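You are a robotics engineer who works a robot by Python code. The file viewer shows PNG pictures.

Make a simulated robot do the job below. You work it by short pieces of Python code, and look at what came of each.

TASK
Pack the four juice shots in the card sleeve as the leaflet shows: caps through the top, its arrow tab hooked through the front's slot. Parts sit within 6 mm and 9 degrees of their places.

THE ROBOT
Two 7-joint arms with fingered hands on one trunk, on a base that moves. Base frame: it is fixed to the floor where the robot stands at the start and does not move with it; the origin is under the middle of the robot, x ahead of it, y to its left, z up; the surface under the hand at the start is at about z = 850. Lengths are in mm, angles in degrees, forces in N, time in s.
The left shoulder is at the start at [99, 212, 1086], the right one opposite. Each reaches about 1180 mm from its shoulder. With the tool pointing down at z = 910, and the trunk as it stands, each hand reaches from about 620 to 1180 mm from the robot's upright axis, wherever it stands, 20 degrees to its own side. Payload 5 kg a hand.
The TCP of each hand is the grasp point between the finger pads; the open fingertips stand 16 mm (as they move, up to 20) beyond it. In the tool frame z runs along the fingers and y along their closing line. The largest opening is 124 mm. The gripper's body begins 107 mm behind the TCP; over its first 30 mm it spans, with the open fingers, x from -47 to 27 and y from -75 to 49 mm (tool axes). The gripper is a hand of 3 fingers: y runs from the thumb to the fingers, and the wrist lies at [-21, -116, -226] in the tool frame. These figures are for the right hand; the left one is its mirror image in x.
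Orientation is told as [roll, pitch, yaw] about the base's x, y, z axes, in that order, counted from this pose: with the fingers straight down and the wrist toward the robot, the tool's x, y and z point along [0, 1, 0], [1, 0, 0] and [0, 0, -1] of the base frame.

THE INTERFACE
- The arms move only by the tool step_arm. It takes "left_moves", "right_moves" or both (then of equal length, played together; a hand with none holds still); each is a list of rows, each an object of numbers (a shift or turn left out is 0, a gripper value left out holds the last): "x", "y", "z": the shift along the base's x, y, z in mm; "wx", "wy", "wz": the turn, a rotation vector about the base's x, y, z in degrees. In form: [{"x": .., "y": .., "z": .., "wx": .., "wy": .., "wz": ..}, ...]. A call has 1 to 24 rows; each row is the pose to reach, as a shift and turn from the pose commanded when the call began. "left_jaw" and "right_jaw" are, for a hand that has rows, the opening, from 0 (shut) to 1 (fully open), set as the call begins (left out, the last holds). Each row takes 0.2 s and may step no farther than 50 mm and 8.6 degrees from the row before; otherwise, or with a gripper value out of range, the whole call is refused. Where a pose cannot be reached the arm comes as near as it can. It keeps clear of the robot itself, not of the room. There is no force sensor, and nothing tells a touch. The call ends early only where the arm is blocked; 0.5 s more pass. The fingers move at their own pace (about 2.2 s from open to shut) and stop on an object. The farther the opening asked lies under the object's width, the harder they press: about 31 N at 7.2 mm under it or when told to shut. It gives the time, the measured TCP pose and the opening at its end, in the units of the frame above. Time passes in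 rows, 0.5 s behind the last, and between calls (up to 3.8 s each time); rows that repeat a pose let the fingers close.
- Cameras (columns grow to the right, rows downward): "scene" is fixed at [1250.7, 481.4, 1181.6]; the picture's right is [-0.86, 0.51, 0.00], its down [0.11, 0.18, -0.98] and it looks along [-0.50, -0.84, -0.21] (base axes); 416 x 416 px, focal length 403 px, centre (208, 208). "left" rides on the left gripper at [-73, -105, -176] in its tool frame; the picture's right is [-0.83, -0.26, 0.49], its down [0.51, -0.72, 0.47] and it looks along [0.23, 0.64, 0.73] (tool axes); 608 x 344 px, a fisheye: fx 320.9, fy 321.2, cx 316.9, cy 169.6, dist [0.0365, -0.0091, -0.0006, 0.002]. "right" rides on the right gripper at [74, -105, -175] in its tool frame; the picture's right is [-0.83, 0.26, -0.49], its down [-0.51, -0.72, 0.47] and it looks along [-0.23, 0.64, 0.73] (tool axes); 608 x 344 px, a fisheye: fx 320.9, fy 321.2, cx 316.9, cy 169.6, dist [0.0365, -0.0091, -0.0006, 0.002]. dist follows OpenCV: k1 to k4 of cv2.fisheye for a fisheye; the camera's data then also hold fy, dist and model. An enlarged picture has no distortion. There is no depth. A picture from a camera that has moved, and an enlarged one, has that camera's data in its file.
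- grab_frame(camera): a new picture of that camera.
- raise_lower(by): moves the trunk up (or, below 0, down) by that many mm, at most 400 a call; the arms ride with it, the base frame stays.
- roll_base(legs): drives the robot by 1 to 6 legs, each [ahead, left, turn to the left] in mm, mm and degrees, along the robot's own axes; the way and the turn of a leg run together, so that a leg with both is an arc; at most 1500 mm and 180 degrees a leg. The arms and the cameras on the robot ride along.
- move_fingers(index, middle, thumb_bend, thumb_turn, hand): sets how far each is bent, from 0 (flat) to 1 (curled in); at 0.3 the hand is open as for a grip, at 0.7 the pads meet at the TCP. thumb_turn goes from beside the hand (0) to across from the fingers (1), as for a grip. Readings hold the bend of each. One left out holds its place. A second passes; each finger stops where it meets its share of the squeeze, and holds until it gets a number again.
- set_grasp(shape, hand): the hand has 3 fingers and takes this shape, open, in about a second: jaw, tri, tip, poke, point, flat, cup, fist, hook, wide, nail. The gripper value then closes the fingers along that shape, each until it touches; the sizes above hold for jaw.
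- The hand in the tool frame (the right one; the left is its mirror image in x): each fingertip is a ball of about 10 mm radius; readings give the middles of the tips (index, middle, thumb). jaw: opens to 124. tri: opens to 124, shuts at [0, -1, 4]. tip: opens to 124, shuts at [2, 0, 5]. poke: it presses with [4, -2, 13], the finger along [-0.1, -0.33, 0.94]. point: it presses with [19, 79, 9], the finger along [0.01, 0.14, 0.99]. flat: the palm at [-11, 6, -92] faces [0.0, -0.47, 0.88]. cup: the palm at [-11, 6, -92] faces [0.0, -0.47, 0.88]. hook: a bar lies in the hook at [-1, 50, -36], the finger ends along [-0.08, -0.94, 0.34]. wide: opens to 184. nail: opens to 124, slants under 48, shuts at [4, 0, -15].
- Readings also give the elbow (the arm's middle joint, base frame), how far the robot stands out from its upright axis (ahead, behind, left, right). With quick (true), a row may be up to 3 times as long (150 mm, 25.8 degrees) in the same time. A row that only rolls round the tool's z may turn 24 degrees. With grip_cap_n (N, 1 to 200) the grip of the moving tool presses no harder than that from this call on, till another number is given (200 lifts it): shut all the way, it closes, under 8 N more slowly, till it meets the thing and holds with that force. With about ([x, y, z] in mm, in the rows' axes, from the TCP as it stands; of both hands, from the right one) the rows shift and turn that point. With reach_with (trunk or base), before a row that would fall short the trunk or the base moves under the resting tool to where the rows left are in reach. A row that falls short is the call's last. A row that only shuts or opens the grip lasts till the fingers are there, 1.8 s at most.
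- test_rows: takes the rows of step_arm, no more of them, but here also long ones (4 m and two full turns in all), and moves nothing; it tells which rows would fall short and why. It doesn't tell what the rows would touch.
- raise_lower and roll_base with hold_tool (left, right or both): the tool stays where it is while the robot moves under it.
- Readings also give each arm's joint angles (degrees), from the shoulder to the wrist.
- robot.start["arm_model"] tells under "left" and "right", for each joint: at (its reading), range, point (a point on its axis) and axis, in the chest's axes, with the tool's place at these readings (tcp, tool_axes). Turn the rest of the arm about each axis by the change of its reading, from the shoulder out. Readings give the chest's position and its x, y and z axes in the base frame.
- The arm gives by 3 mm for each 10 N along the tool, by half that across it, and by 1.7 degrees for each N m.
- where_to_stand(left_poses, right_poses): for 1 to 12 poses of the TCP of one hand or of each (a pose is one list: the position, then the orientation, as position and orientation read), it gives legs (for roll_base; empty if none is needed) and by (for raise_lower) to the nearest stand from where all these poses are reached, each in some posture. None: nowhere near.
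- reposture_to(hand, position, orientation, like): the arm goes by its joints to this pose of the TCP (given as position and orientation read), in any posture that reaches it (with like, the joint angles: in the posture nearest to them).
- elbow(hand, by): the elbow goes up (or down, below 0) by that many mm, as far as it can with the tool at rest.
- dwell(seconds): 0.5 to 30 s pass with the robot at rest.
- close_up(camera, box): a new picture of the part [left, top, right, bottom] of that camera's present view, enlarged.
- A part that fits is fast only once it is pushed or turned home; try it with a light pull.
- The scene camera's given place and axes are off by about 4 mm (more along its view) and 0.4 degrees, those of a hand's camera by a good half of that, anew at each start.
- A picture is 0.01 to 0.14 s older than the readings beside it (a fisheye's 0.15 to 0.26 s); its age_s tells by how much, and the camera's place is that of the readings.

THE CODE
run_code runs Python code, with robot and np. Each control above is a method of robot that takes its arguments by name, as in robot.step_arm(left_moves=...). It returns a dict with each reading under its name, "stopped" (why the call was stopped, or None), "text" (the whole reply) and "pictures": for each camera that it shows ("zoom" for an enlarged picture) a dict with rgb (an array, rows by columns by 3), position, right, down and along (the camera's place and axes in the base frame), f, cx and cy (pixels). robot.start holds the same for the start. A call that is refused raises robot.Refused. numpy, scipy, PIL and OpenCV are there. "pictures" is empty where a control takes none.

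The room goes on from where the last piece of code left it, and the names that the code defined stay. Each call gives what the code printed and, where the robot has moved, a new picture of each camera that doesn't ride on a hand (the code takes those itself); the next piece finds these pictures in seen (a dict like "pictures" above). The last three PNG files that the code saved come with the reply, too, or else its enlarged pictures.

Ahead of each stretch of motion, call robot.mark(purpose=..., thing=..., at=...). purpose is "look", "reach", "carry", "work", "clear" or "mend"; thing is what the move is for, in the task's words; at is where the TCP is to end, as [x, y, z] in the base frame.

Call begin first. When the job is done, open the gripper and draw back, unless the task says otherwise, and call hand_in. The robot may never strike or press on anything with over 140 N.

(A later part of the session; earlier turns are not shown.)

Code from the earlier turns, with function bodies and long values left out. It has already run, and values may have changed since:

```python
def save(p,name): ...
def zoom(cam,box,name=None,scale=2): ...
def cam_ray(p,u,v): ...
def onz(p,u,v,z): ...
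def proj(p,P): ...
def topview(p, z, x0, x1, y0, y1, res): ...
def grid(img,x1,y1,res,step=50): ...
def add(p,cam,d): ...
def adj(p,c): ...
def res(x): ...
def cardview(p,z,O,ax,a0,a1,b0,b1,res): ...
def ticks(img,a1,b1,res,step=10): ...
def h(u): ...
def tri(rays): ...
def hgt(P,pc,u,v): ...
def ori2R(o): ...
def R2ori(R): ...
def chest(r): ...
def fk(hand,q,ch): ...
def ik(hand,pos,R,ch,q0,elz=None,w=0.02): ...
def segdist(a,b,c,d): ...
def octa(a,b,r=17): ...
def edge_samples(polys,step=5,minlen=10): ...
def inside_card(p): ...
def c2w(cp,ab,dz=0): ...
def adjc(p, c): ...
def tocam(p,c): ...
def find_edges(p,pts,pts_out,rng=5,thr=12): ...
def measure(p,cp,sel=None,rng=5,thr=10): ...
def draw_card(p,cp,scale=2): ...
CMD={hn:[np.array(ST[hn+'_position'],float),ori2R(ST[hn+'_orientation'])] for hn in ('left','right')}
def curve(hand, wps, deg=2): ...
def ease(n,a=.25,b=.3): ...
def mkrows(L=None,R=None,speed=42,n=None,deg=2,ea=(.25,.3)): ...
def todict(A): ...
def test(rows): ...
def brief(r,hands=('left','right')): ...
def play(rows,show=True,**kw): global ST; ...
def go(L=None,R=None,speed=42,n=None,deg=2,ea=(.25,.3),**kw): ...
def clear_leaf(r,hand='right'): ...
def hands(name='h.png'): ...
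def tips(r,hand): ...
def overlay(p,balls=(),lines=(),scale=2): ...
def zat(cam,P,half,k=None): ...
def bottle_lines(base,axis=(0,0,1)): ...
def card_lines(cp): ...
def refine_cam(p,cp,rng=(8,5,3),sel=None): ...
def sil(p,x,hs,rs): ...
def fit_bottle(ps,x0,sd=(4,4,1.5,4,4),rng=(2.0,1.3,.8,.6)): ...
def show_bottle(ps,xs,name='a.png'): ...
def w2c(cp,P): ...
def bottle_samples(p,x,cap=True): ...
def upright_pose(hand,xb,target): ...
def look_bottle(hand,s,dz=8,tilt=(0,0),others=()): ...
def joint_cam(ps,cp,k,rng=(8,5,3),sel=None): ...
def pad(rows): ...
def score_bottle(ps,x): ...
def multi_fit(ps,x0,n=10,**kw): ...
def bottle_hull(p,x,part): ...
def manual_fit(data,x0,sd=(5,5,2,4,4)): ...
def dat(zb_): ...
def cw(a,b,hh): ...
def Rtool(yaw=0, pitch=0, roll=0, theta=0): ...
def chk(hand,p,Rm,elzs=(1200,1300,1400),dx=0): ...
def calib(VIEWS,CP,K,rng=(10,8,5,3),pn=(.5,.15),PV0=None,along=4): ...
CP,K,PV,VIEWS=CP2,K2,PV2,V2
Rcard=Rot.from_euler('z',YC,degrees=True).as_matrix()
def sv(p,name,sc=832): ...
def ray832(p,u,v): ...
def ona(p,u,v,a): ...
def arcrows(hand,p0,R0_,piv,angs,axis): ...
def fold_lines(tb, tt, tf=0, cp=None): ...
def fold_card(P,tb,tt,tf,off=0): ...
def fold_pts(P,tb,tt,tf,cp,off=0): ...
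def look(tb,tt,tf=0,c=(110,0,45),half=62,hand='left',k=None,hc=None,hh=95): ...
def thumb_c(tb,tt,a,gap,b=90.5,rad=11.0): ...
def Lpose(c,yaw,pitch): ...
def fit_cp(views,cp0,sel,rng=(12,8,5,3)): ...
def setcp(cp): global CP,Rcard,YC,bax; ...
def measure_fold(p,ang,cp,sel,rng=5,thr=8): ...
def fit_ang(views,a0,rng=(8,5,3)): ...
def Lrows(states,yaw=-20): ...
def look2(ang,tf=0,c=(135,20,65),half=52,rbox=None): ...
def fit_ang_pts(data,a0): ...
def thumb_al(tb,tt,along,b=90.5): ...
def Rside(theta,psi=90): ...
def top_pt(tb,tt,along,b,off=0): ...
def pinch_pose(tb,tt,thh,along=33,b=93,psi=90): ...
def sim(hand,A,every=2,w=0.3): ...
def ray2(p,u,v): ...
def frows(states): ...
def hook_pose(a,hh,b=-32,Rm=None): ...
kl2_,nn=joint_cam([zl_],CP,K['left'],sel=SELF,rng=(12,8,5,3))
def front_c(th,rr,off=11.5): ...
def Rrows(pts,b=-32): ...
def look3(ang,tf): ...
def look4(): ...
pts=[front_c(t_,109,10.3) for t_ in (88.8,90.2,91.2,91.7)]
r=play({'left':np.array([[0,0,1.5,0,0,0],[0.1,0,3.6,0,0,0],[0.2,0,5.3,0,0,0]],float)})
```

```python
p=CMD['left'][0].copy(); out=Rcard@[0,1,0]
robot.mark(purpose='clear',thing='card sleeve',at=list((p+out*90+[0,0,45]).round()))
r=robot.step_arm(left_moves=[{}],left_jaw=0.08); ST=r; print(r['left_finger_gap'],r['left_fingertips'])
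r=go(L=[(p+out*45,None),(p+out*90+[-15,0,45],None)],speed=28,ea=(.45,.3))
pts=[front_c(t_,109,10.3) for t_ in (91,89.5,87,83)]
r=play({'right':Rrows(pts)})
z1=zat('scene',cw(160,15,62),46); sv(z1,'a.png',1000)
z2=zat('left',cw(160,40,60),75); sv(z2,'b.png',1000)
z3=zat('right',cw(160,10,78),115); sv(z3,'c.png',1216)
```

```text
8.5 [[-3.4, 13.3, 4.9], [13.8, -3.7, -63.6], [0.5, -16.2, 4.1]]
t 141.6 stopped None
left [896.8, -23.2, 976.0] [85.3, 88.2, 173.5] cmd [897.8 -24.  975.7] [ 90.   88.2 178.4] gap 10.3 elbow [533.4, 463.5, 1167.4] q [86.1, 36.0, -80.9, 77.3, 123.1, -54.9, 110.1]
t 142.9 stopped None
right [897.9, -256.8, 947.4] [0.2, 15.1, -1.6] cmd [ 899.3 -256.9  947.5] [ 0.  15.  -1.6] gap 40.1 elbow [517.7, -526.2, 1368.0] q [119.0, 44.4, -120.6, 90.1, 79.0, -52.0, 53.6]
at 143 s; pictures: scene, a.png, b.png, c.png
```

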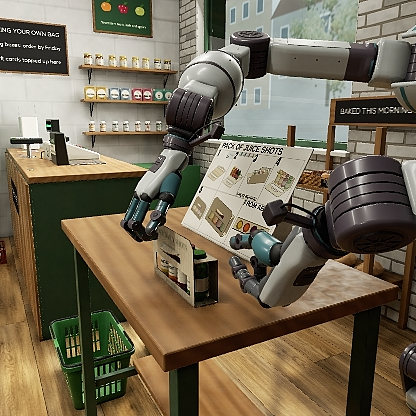

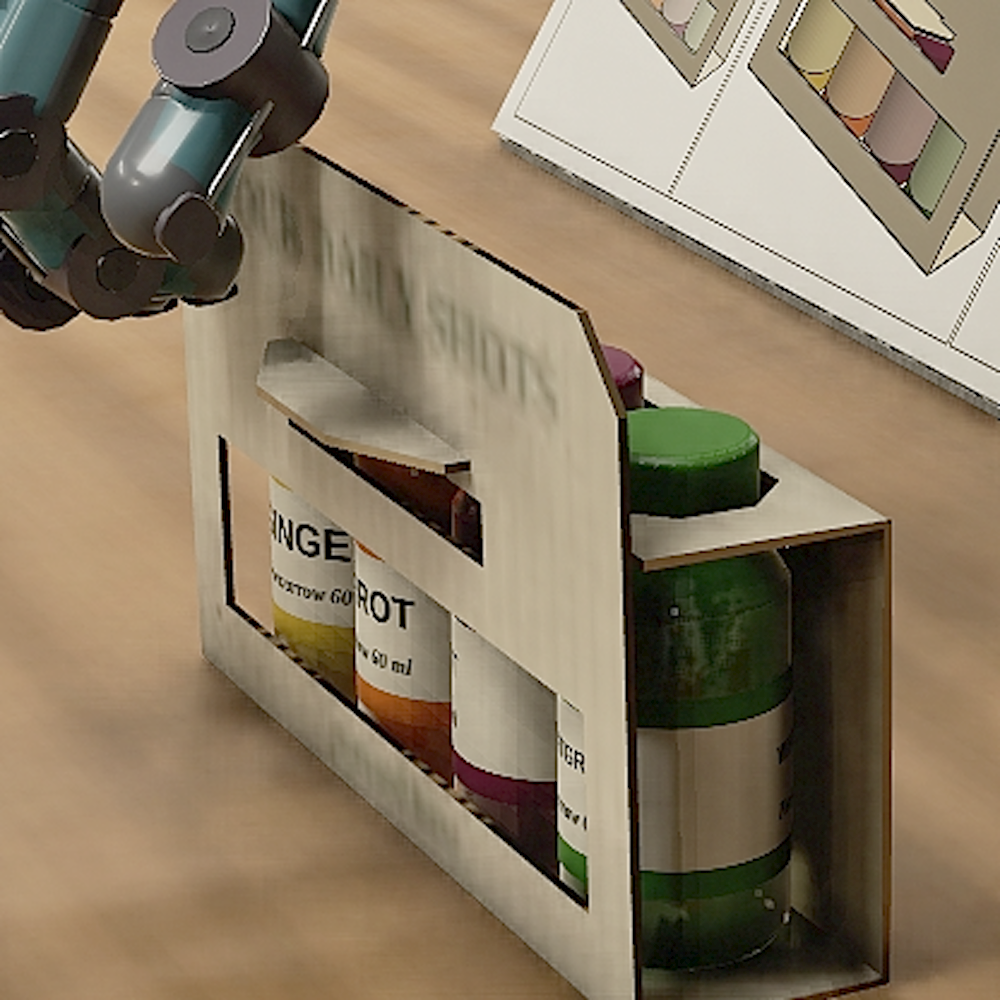

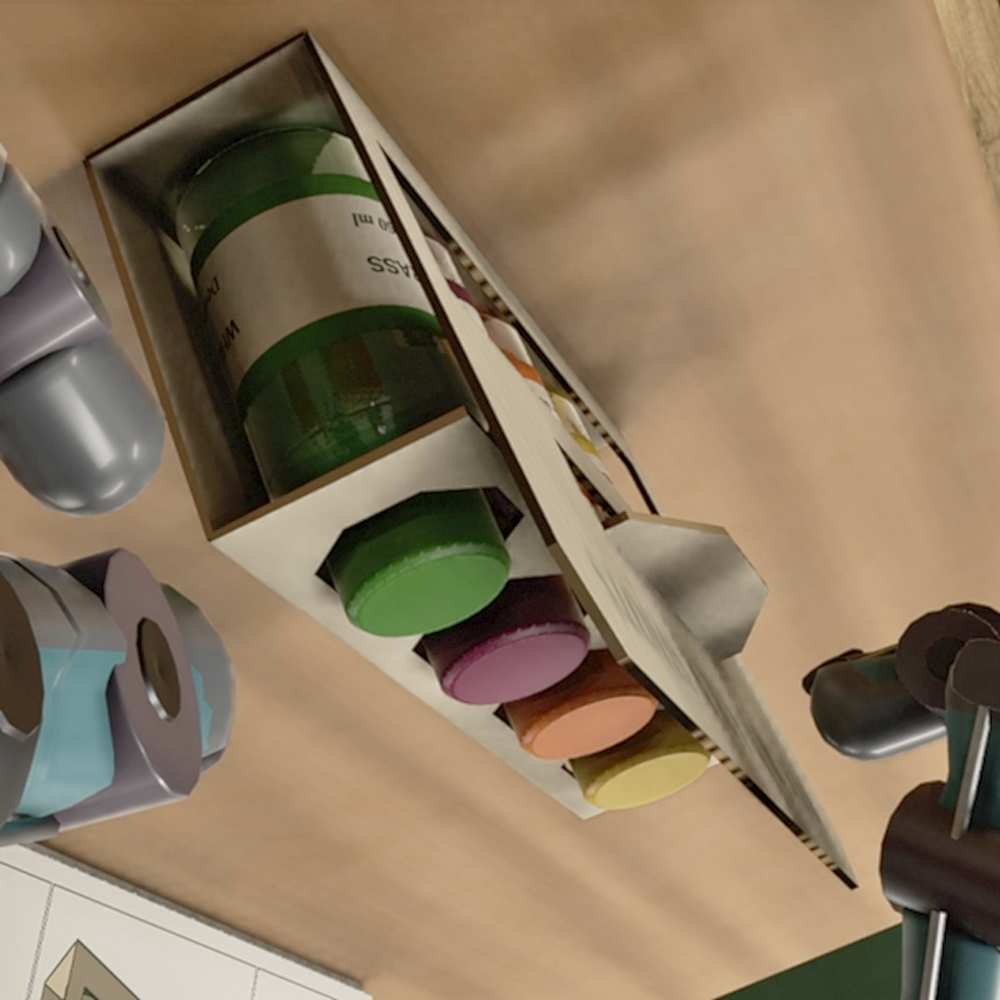

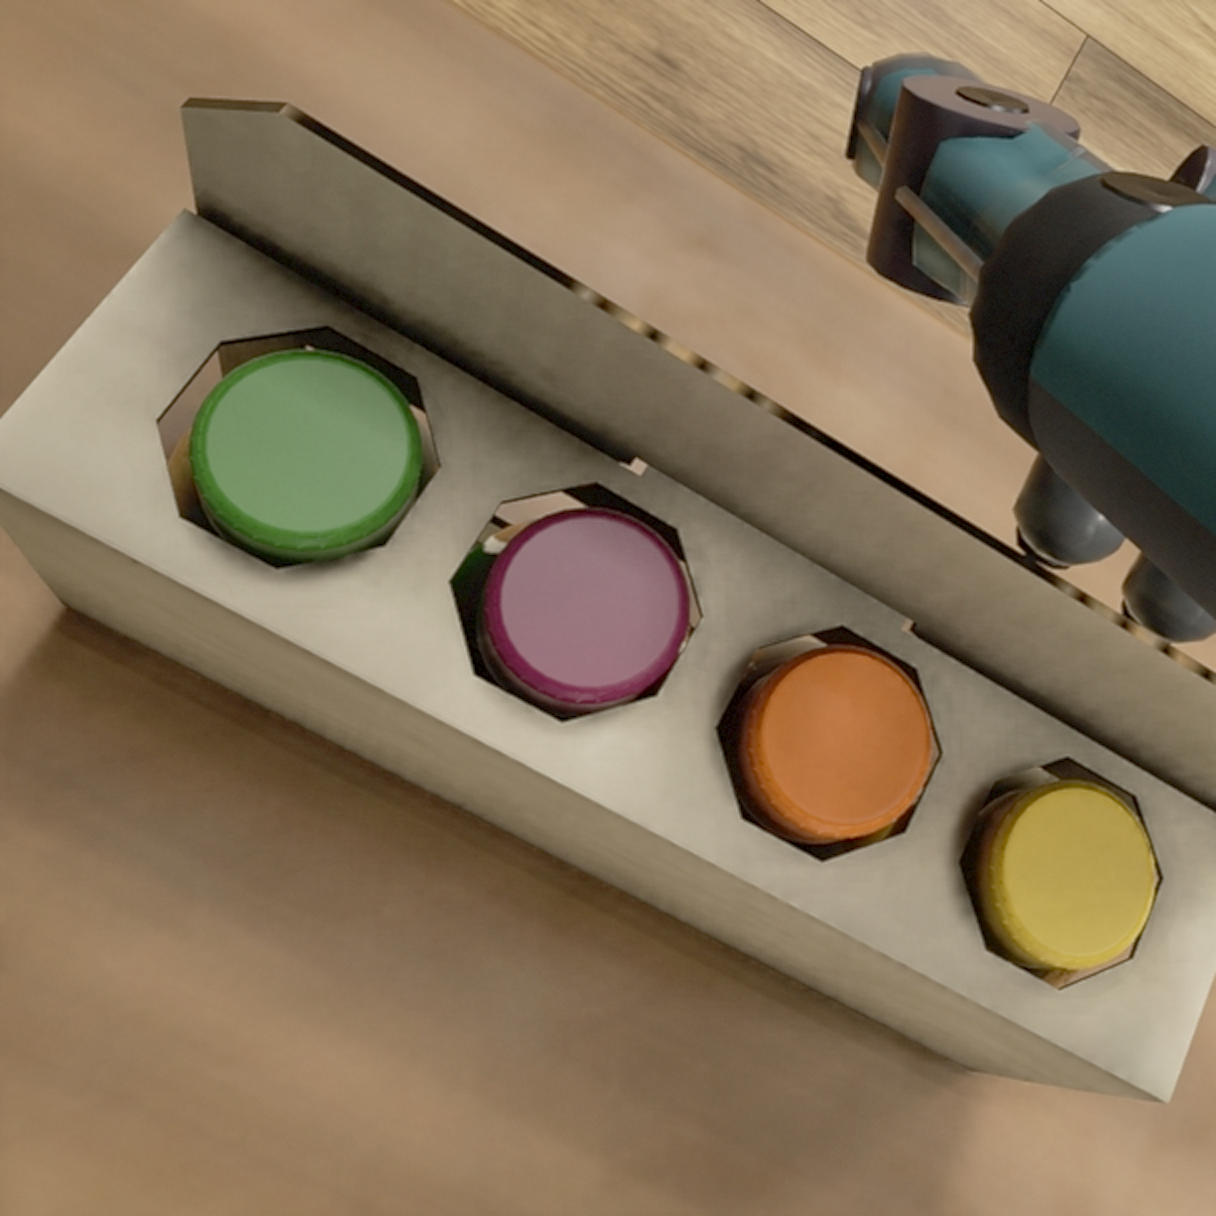

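```python
s=robot.grab_frame(camera='scene')
print(s['text'][:1500])
z=robot.close_up(camera='scene',box=[90,190,330,416]) if False else None
pic=s['pictures']['scene']
sv(pic,'a.png',900)
Lw=[([897.8,10,990],None),([890,70,1070],None)]
Rw=[([915,-257,975],None),([920,-265,1040],None),([900,-330,1110],None)]
rows=mkrows(L=Lw,R=Rw,speed=32)
print({k:np.round(v[:,:3]).tolist() for k,v in rows.items()})
test(rows)
print(ST['text'][:2500])
```

```text
taken
{'left': [[-0.0, 4.0, 2.0], [-0.0, 16.0, 9.0], [-1.0, 32.0, 22.0], [-2.0, 46.0, 37.0], [-4.0, 60.0, 52.0], [-5.0, 73.0, 67.0], [-7.0, 85.0, 82.0], [-7.0, 92.0, 91.0], [-8.0, 94.0, 94.0]], 'right': [[3.0, -0.0, 6.0], [11.0, -1.0, 24.0], [17.0, -3.0, 51.0], [18.0, -10.0, 79.0], [15.0, -25.0, 104.0], [10.0, -42.0, 127.0], [5.0, -59.0, 147.0], [2.0, -69.0, 158.0], [1.0, -73.0, 163.0]]}
every row is in reach
left fingertips at the last pose, as now bent (base frame): [[891.0, 65.0, 1055.0], [878.0, 128.0, 1075.0], [889.0, 66.0, 1085.0]]
right fingertips at the last pose, as now bent (base frame): [[945.0, -321.0, 1119.0], [947.0, -346.0, 1110.0], [970.0, -271.0, 1144.0]]
time_s: 142.9
left_position: [896.9, -23.0, 975.9]
left_orientation: [86.4, 88.3, 174.6]
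left_finger_gap: 10.3
left_shape: tip
left_bend: [0.66, 0.93, 0.68, 1.0]
left_fingertips: [[-2.9, 14.8, 5.5], [12.5, -3.8, -57.0], [0.2, -15.6, 4.2]]
left_joint angles: [86.1, 35.9, -80.9, 77.3, 123.2, -55.0, 110.0]
left_elbow: [533.4, 463.5, 1167.4]
right_position: [897.9, -256.8, 947.4]
right_orientation: [0.2, 15.1, -1.6]
right_finger_gap: 40.1
right_shape: hook
right_bend: [0.59, 0.52, 0.76, 0.13]
right_fingertips: [[10.2, 42.1, -19.8], [-14.4, 47.1, -11.7], [61.7, 59.6, -51.7]]
right_joint angles: [119.0, 44.4, -120.6, 90.1, 79.0, -52.0, 53.6]
right_elbow: [517.7, -526.2, 1368.0]
right joints allow a turn about the tool's z of: [150.0, -130.0]
trunk travel left (down, up): [-505.0, 58.0]
robot x, y, heading: [107.2, -1.8, -0.3]
stands out: [896.0, 260.0, 551.0, 619.0]
chest position: [138.2, 0.8, 1326.0]
chest axes: [[0.9466, -0.0014, -0.3223], [0.0014, 1.0, 0.0], [0.3223, -0.0004, 0.9466]]
at 143 s; pictures: scene, a.png
```

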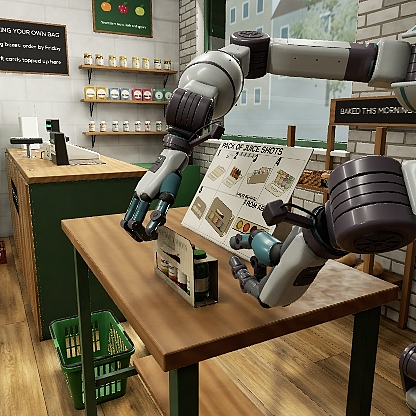

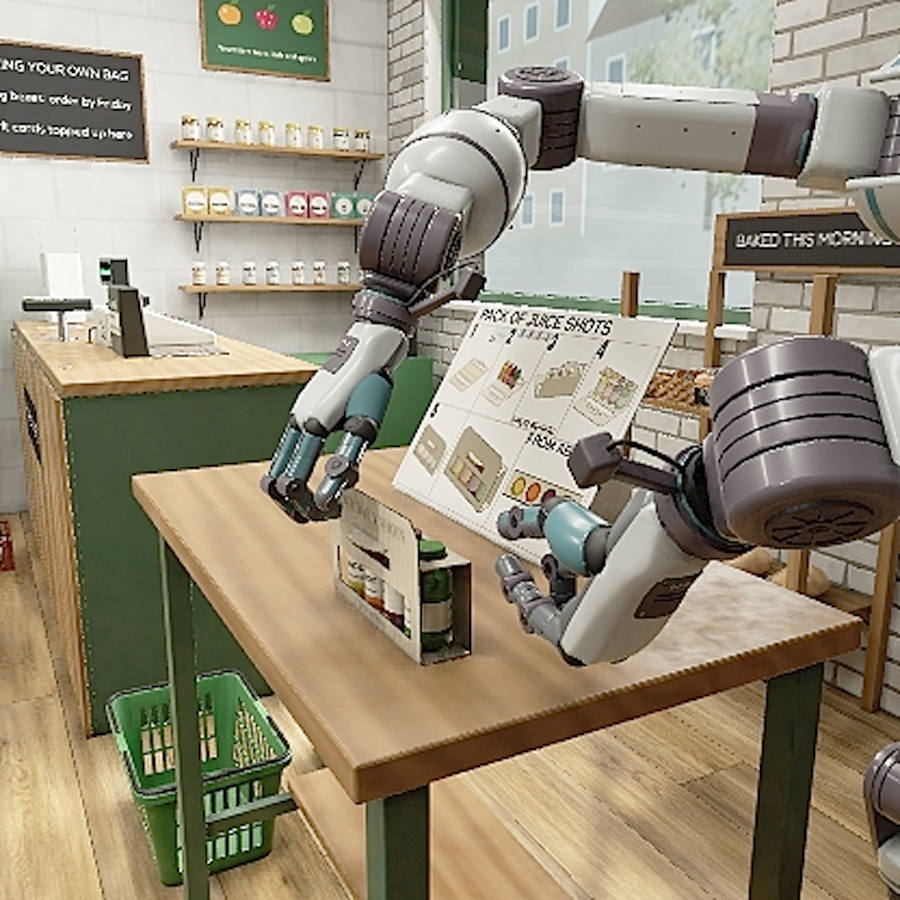

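```python
robot.mark(purpose='clear',thing='card sleeve with the four juice shots',at=[900,-330,1110])
r=play(rows,left_jaw=1,right_jaw=1)
print(r['text'])
print('leaf',clear_leaf(r))
a=zat('scene',np.array([895,-212,910.]),55); sv(a,'a.png',900)
b=robot.grab_frame(camera='left')['pictures']['left']; sv(b,'b.png',1200)
c=robot.grab_frame(camera='right')['pictures']['right']; sv(c,'c.png',1200)
```

```text
t 145.2 stopped None
left [888.3, 71.5, 1069.8] [85.8, 88.3, 174.1] cmd [ 890.   70. 1070.] [ 90.   88.2 178.4] gap 117.0 elbow [501.3, 530.0, 1212.6] q [91.2, 45.8, -77.9, 83.1, 126.6, -62.5, 111.7]
right [897.8, -330.4, 1110.3] [0.3, 15.0, -1.7] cmd [ 900. -330. 1110.] [ 0.  15.  -1.6] gap 40.1 elbow [465.0, -567.1, 1421.6] q [130.9, 51.6, -116.9, 89.9, 89.6, -63.1, 40.2]
time_s: 145.2
left_position: [888.3, 71.5, 1069.8]
left_orientation: [85.8, 88.3, 174.1]
left_finger_gap: 117.0
left_shape: tip
left_bend: [0.31, 0.93, 0.33, 0.97]
left_fingertips: [[-0.1, 69.9, 4.4], [12.5, -3.8, -57.0], [-0.1, -72.1, 2.3]]
left_joint angles: [91.2, 45.8, -77.9, 83.1, 126.6, -62.5, 111.7]
left_elbow: [501.3, 530.0, 1212.6]
right_position: [897.8, -330.4, 1110.3]
right_orientation: [0.3, 15.0, -1.7]
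right_finger_gap: 40.1
right_shape: hook
right_bend: [0.59, 0.52, 0.76, 0.13]
right_fingertips: [[10.2, 42.1, -19.8], [-14.4, 47.1, -11.7], [61.7, 59.6, -51.7]]
right_joint angles: [130.9, 51.6, -116.9, 89.9, 89.6, -63.1, 40.2]
right_elbow: [465.0, -567.1, 1421.6]
left joints allow a turn about the tool's z of: [220.0, -90.0]
right joints allow a turn about the tool's z of: [130.0, -120.0]
trunk travel left (down, up): [-505.0, 58.0]
robot x, y, heading: [107.2, -1.8, -0.3]
stands out: [897.0, 260.0, 618.0, 659.0]
chest position: [139.1, 0.8, 1323.9]
chest axes: [[0.9447, -0.0013, -0.328], [0.0014, 1.0, 0.0], [0.328, -0.0005, 0.9447]]
leaf 293
at 148 s; pictures: scene, a.png, b.png, c.png
```

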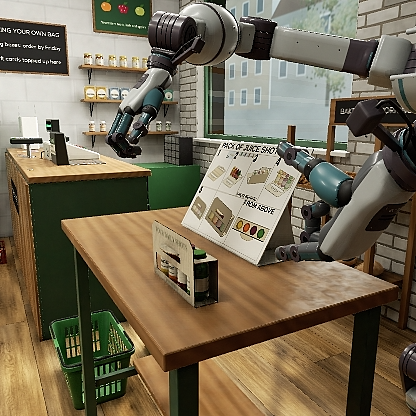

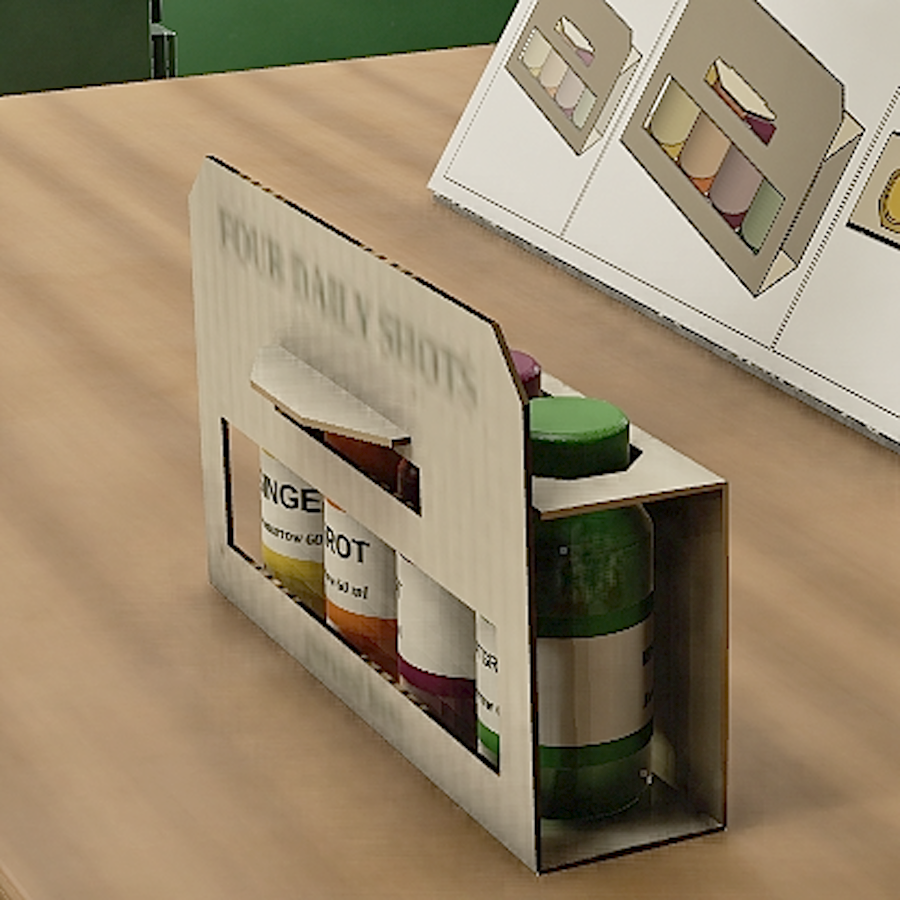

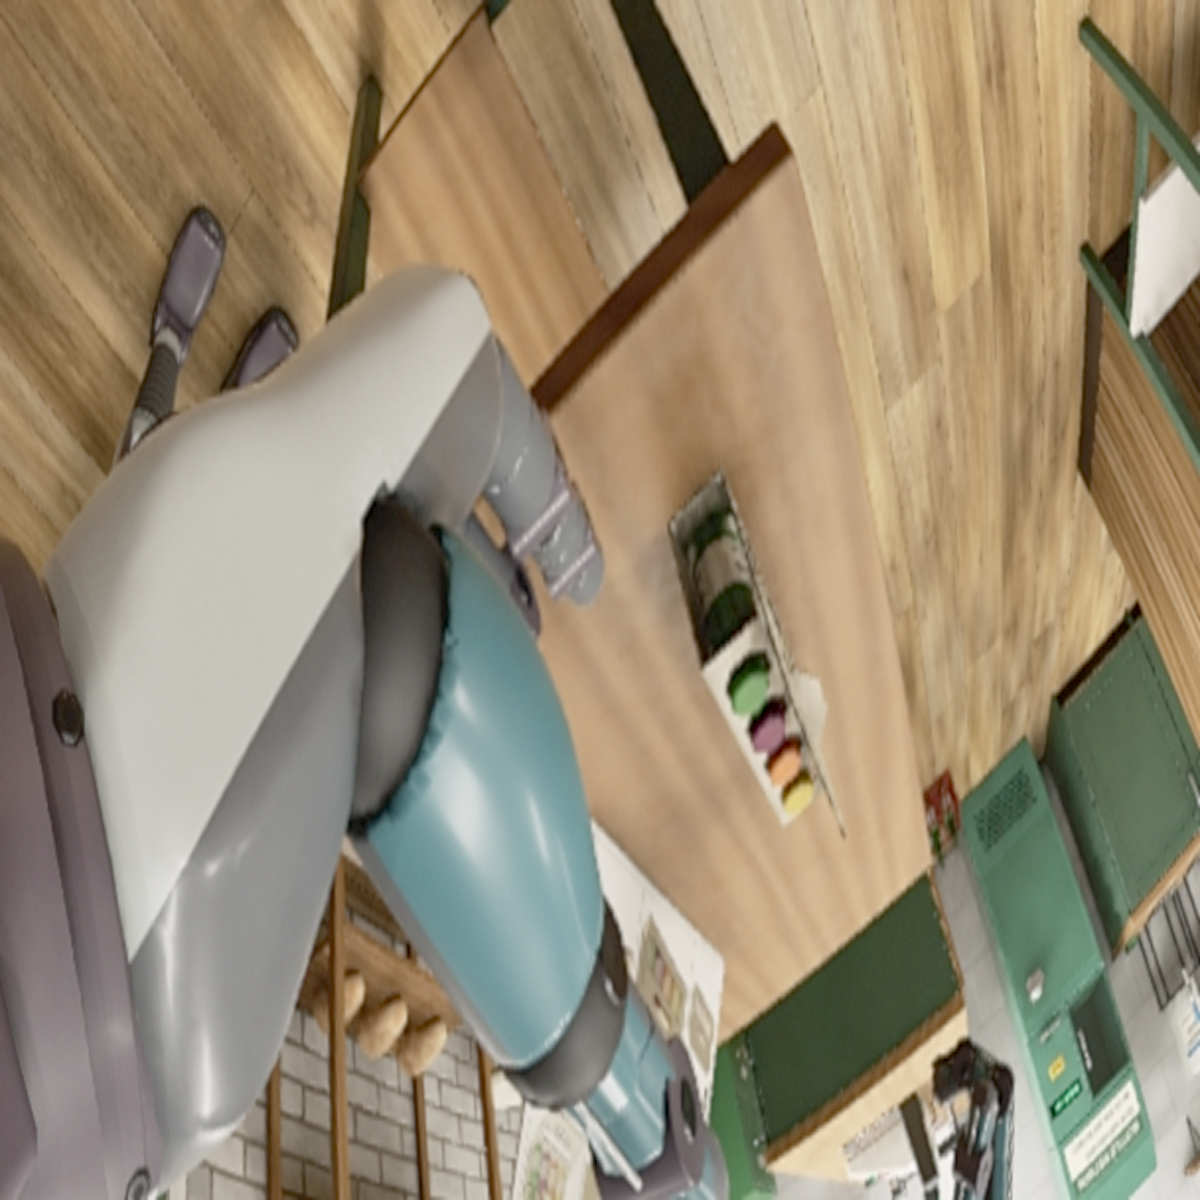

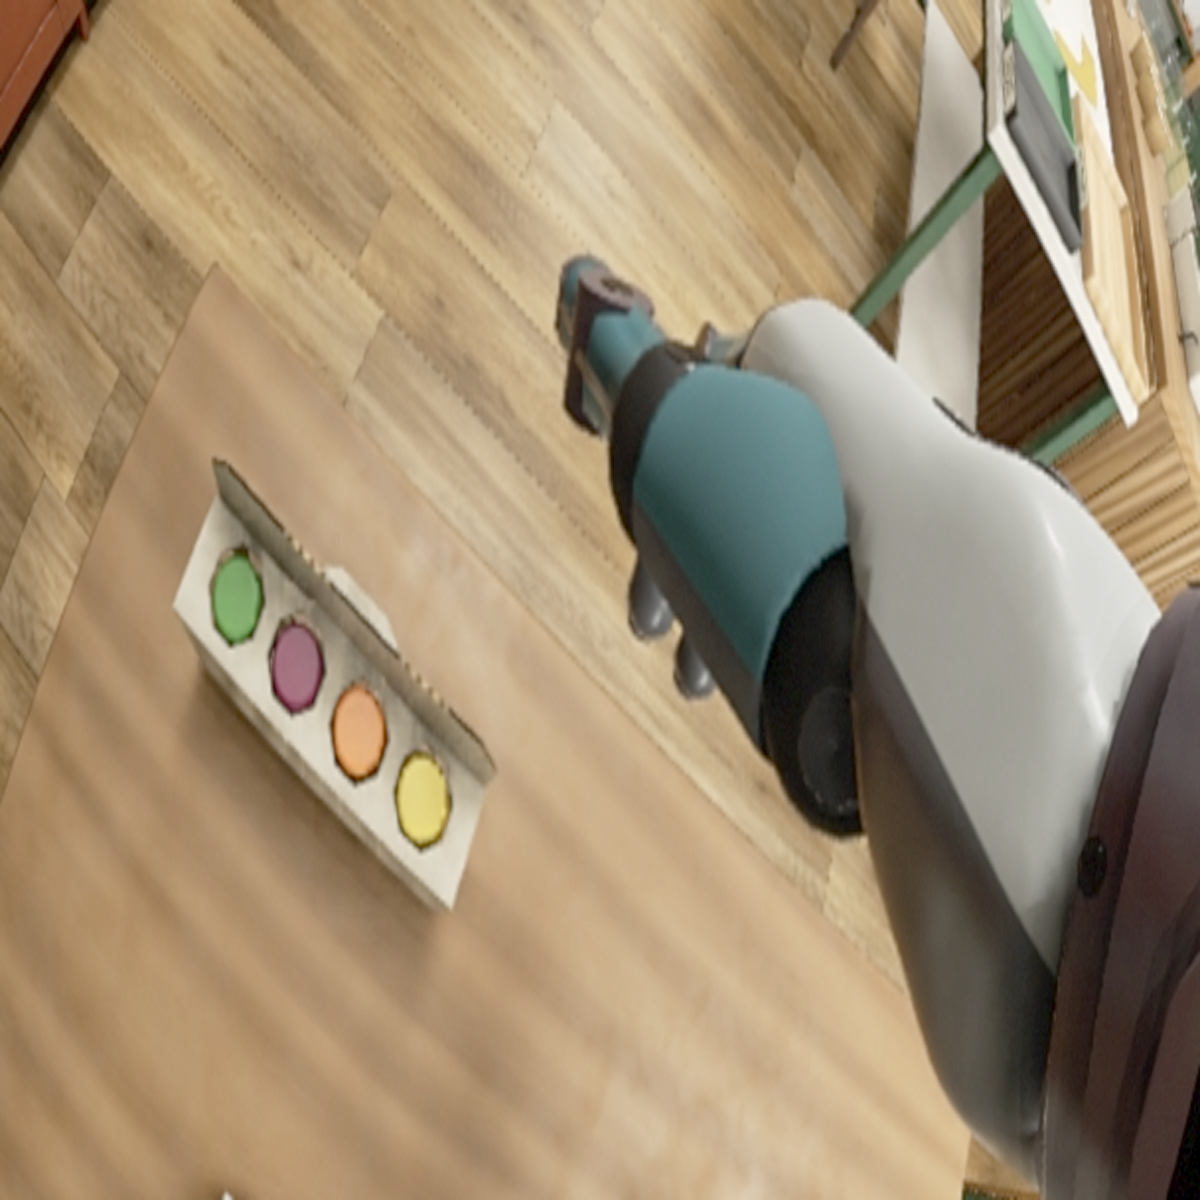

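```python
z=robot.close_up(camera='scene',box=[180,135,310,265])['pictures']['zoom']; sv(z,'a.png',1100)
b=zat('right',np.array([905,-212,925.]),75); sv(b,'b.png',900)
c=zat('left',np.array([905,-190,915.]),60); sv(c,'c.png',900)
```

```text
at 152 s; pictures: a.png, b.png, c.png
```

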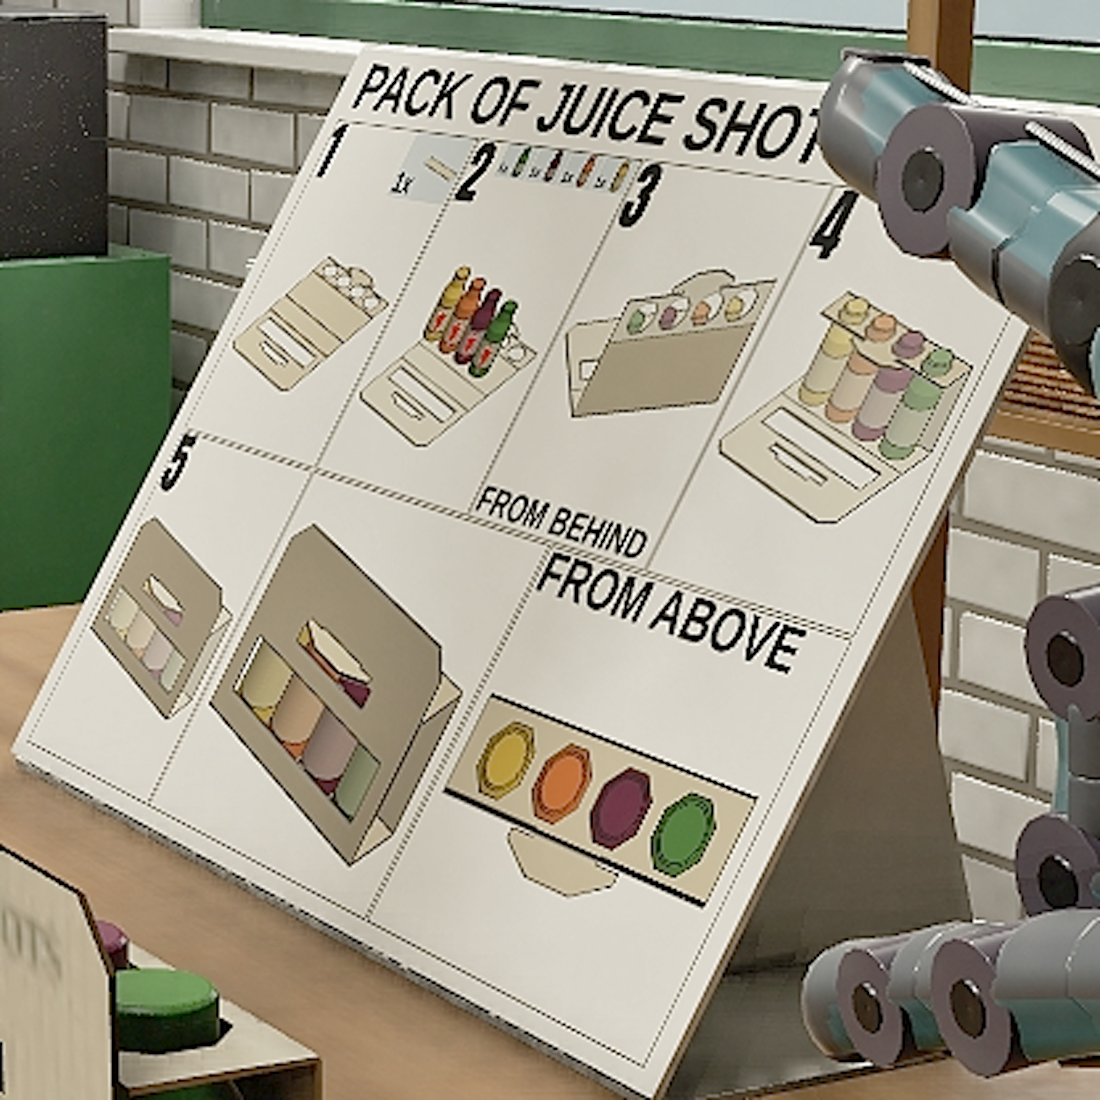

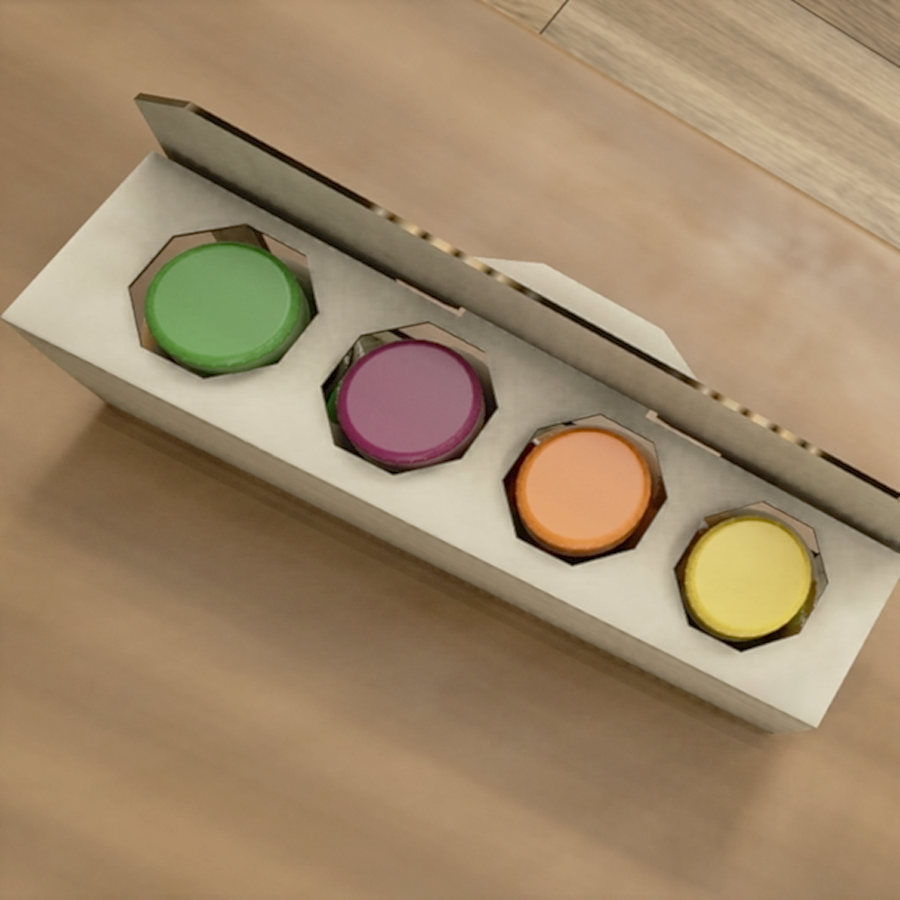

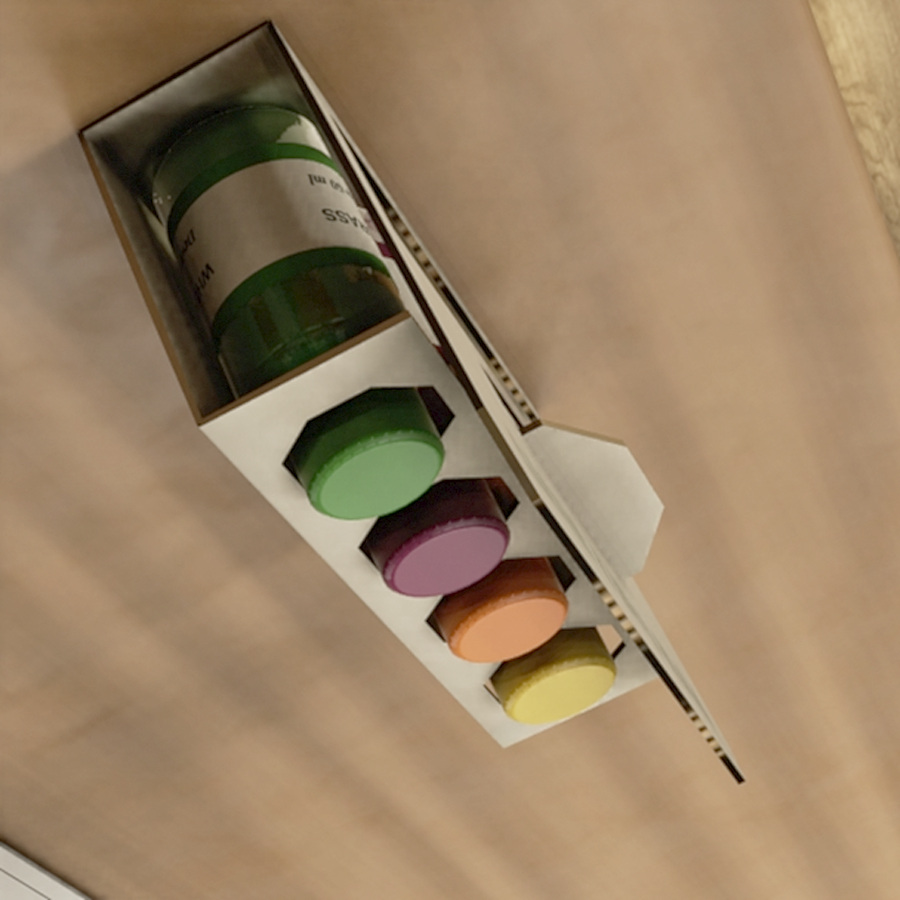

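Request:
hand_in()

```text
Handed in.
```

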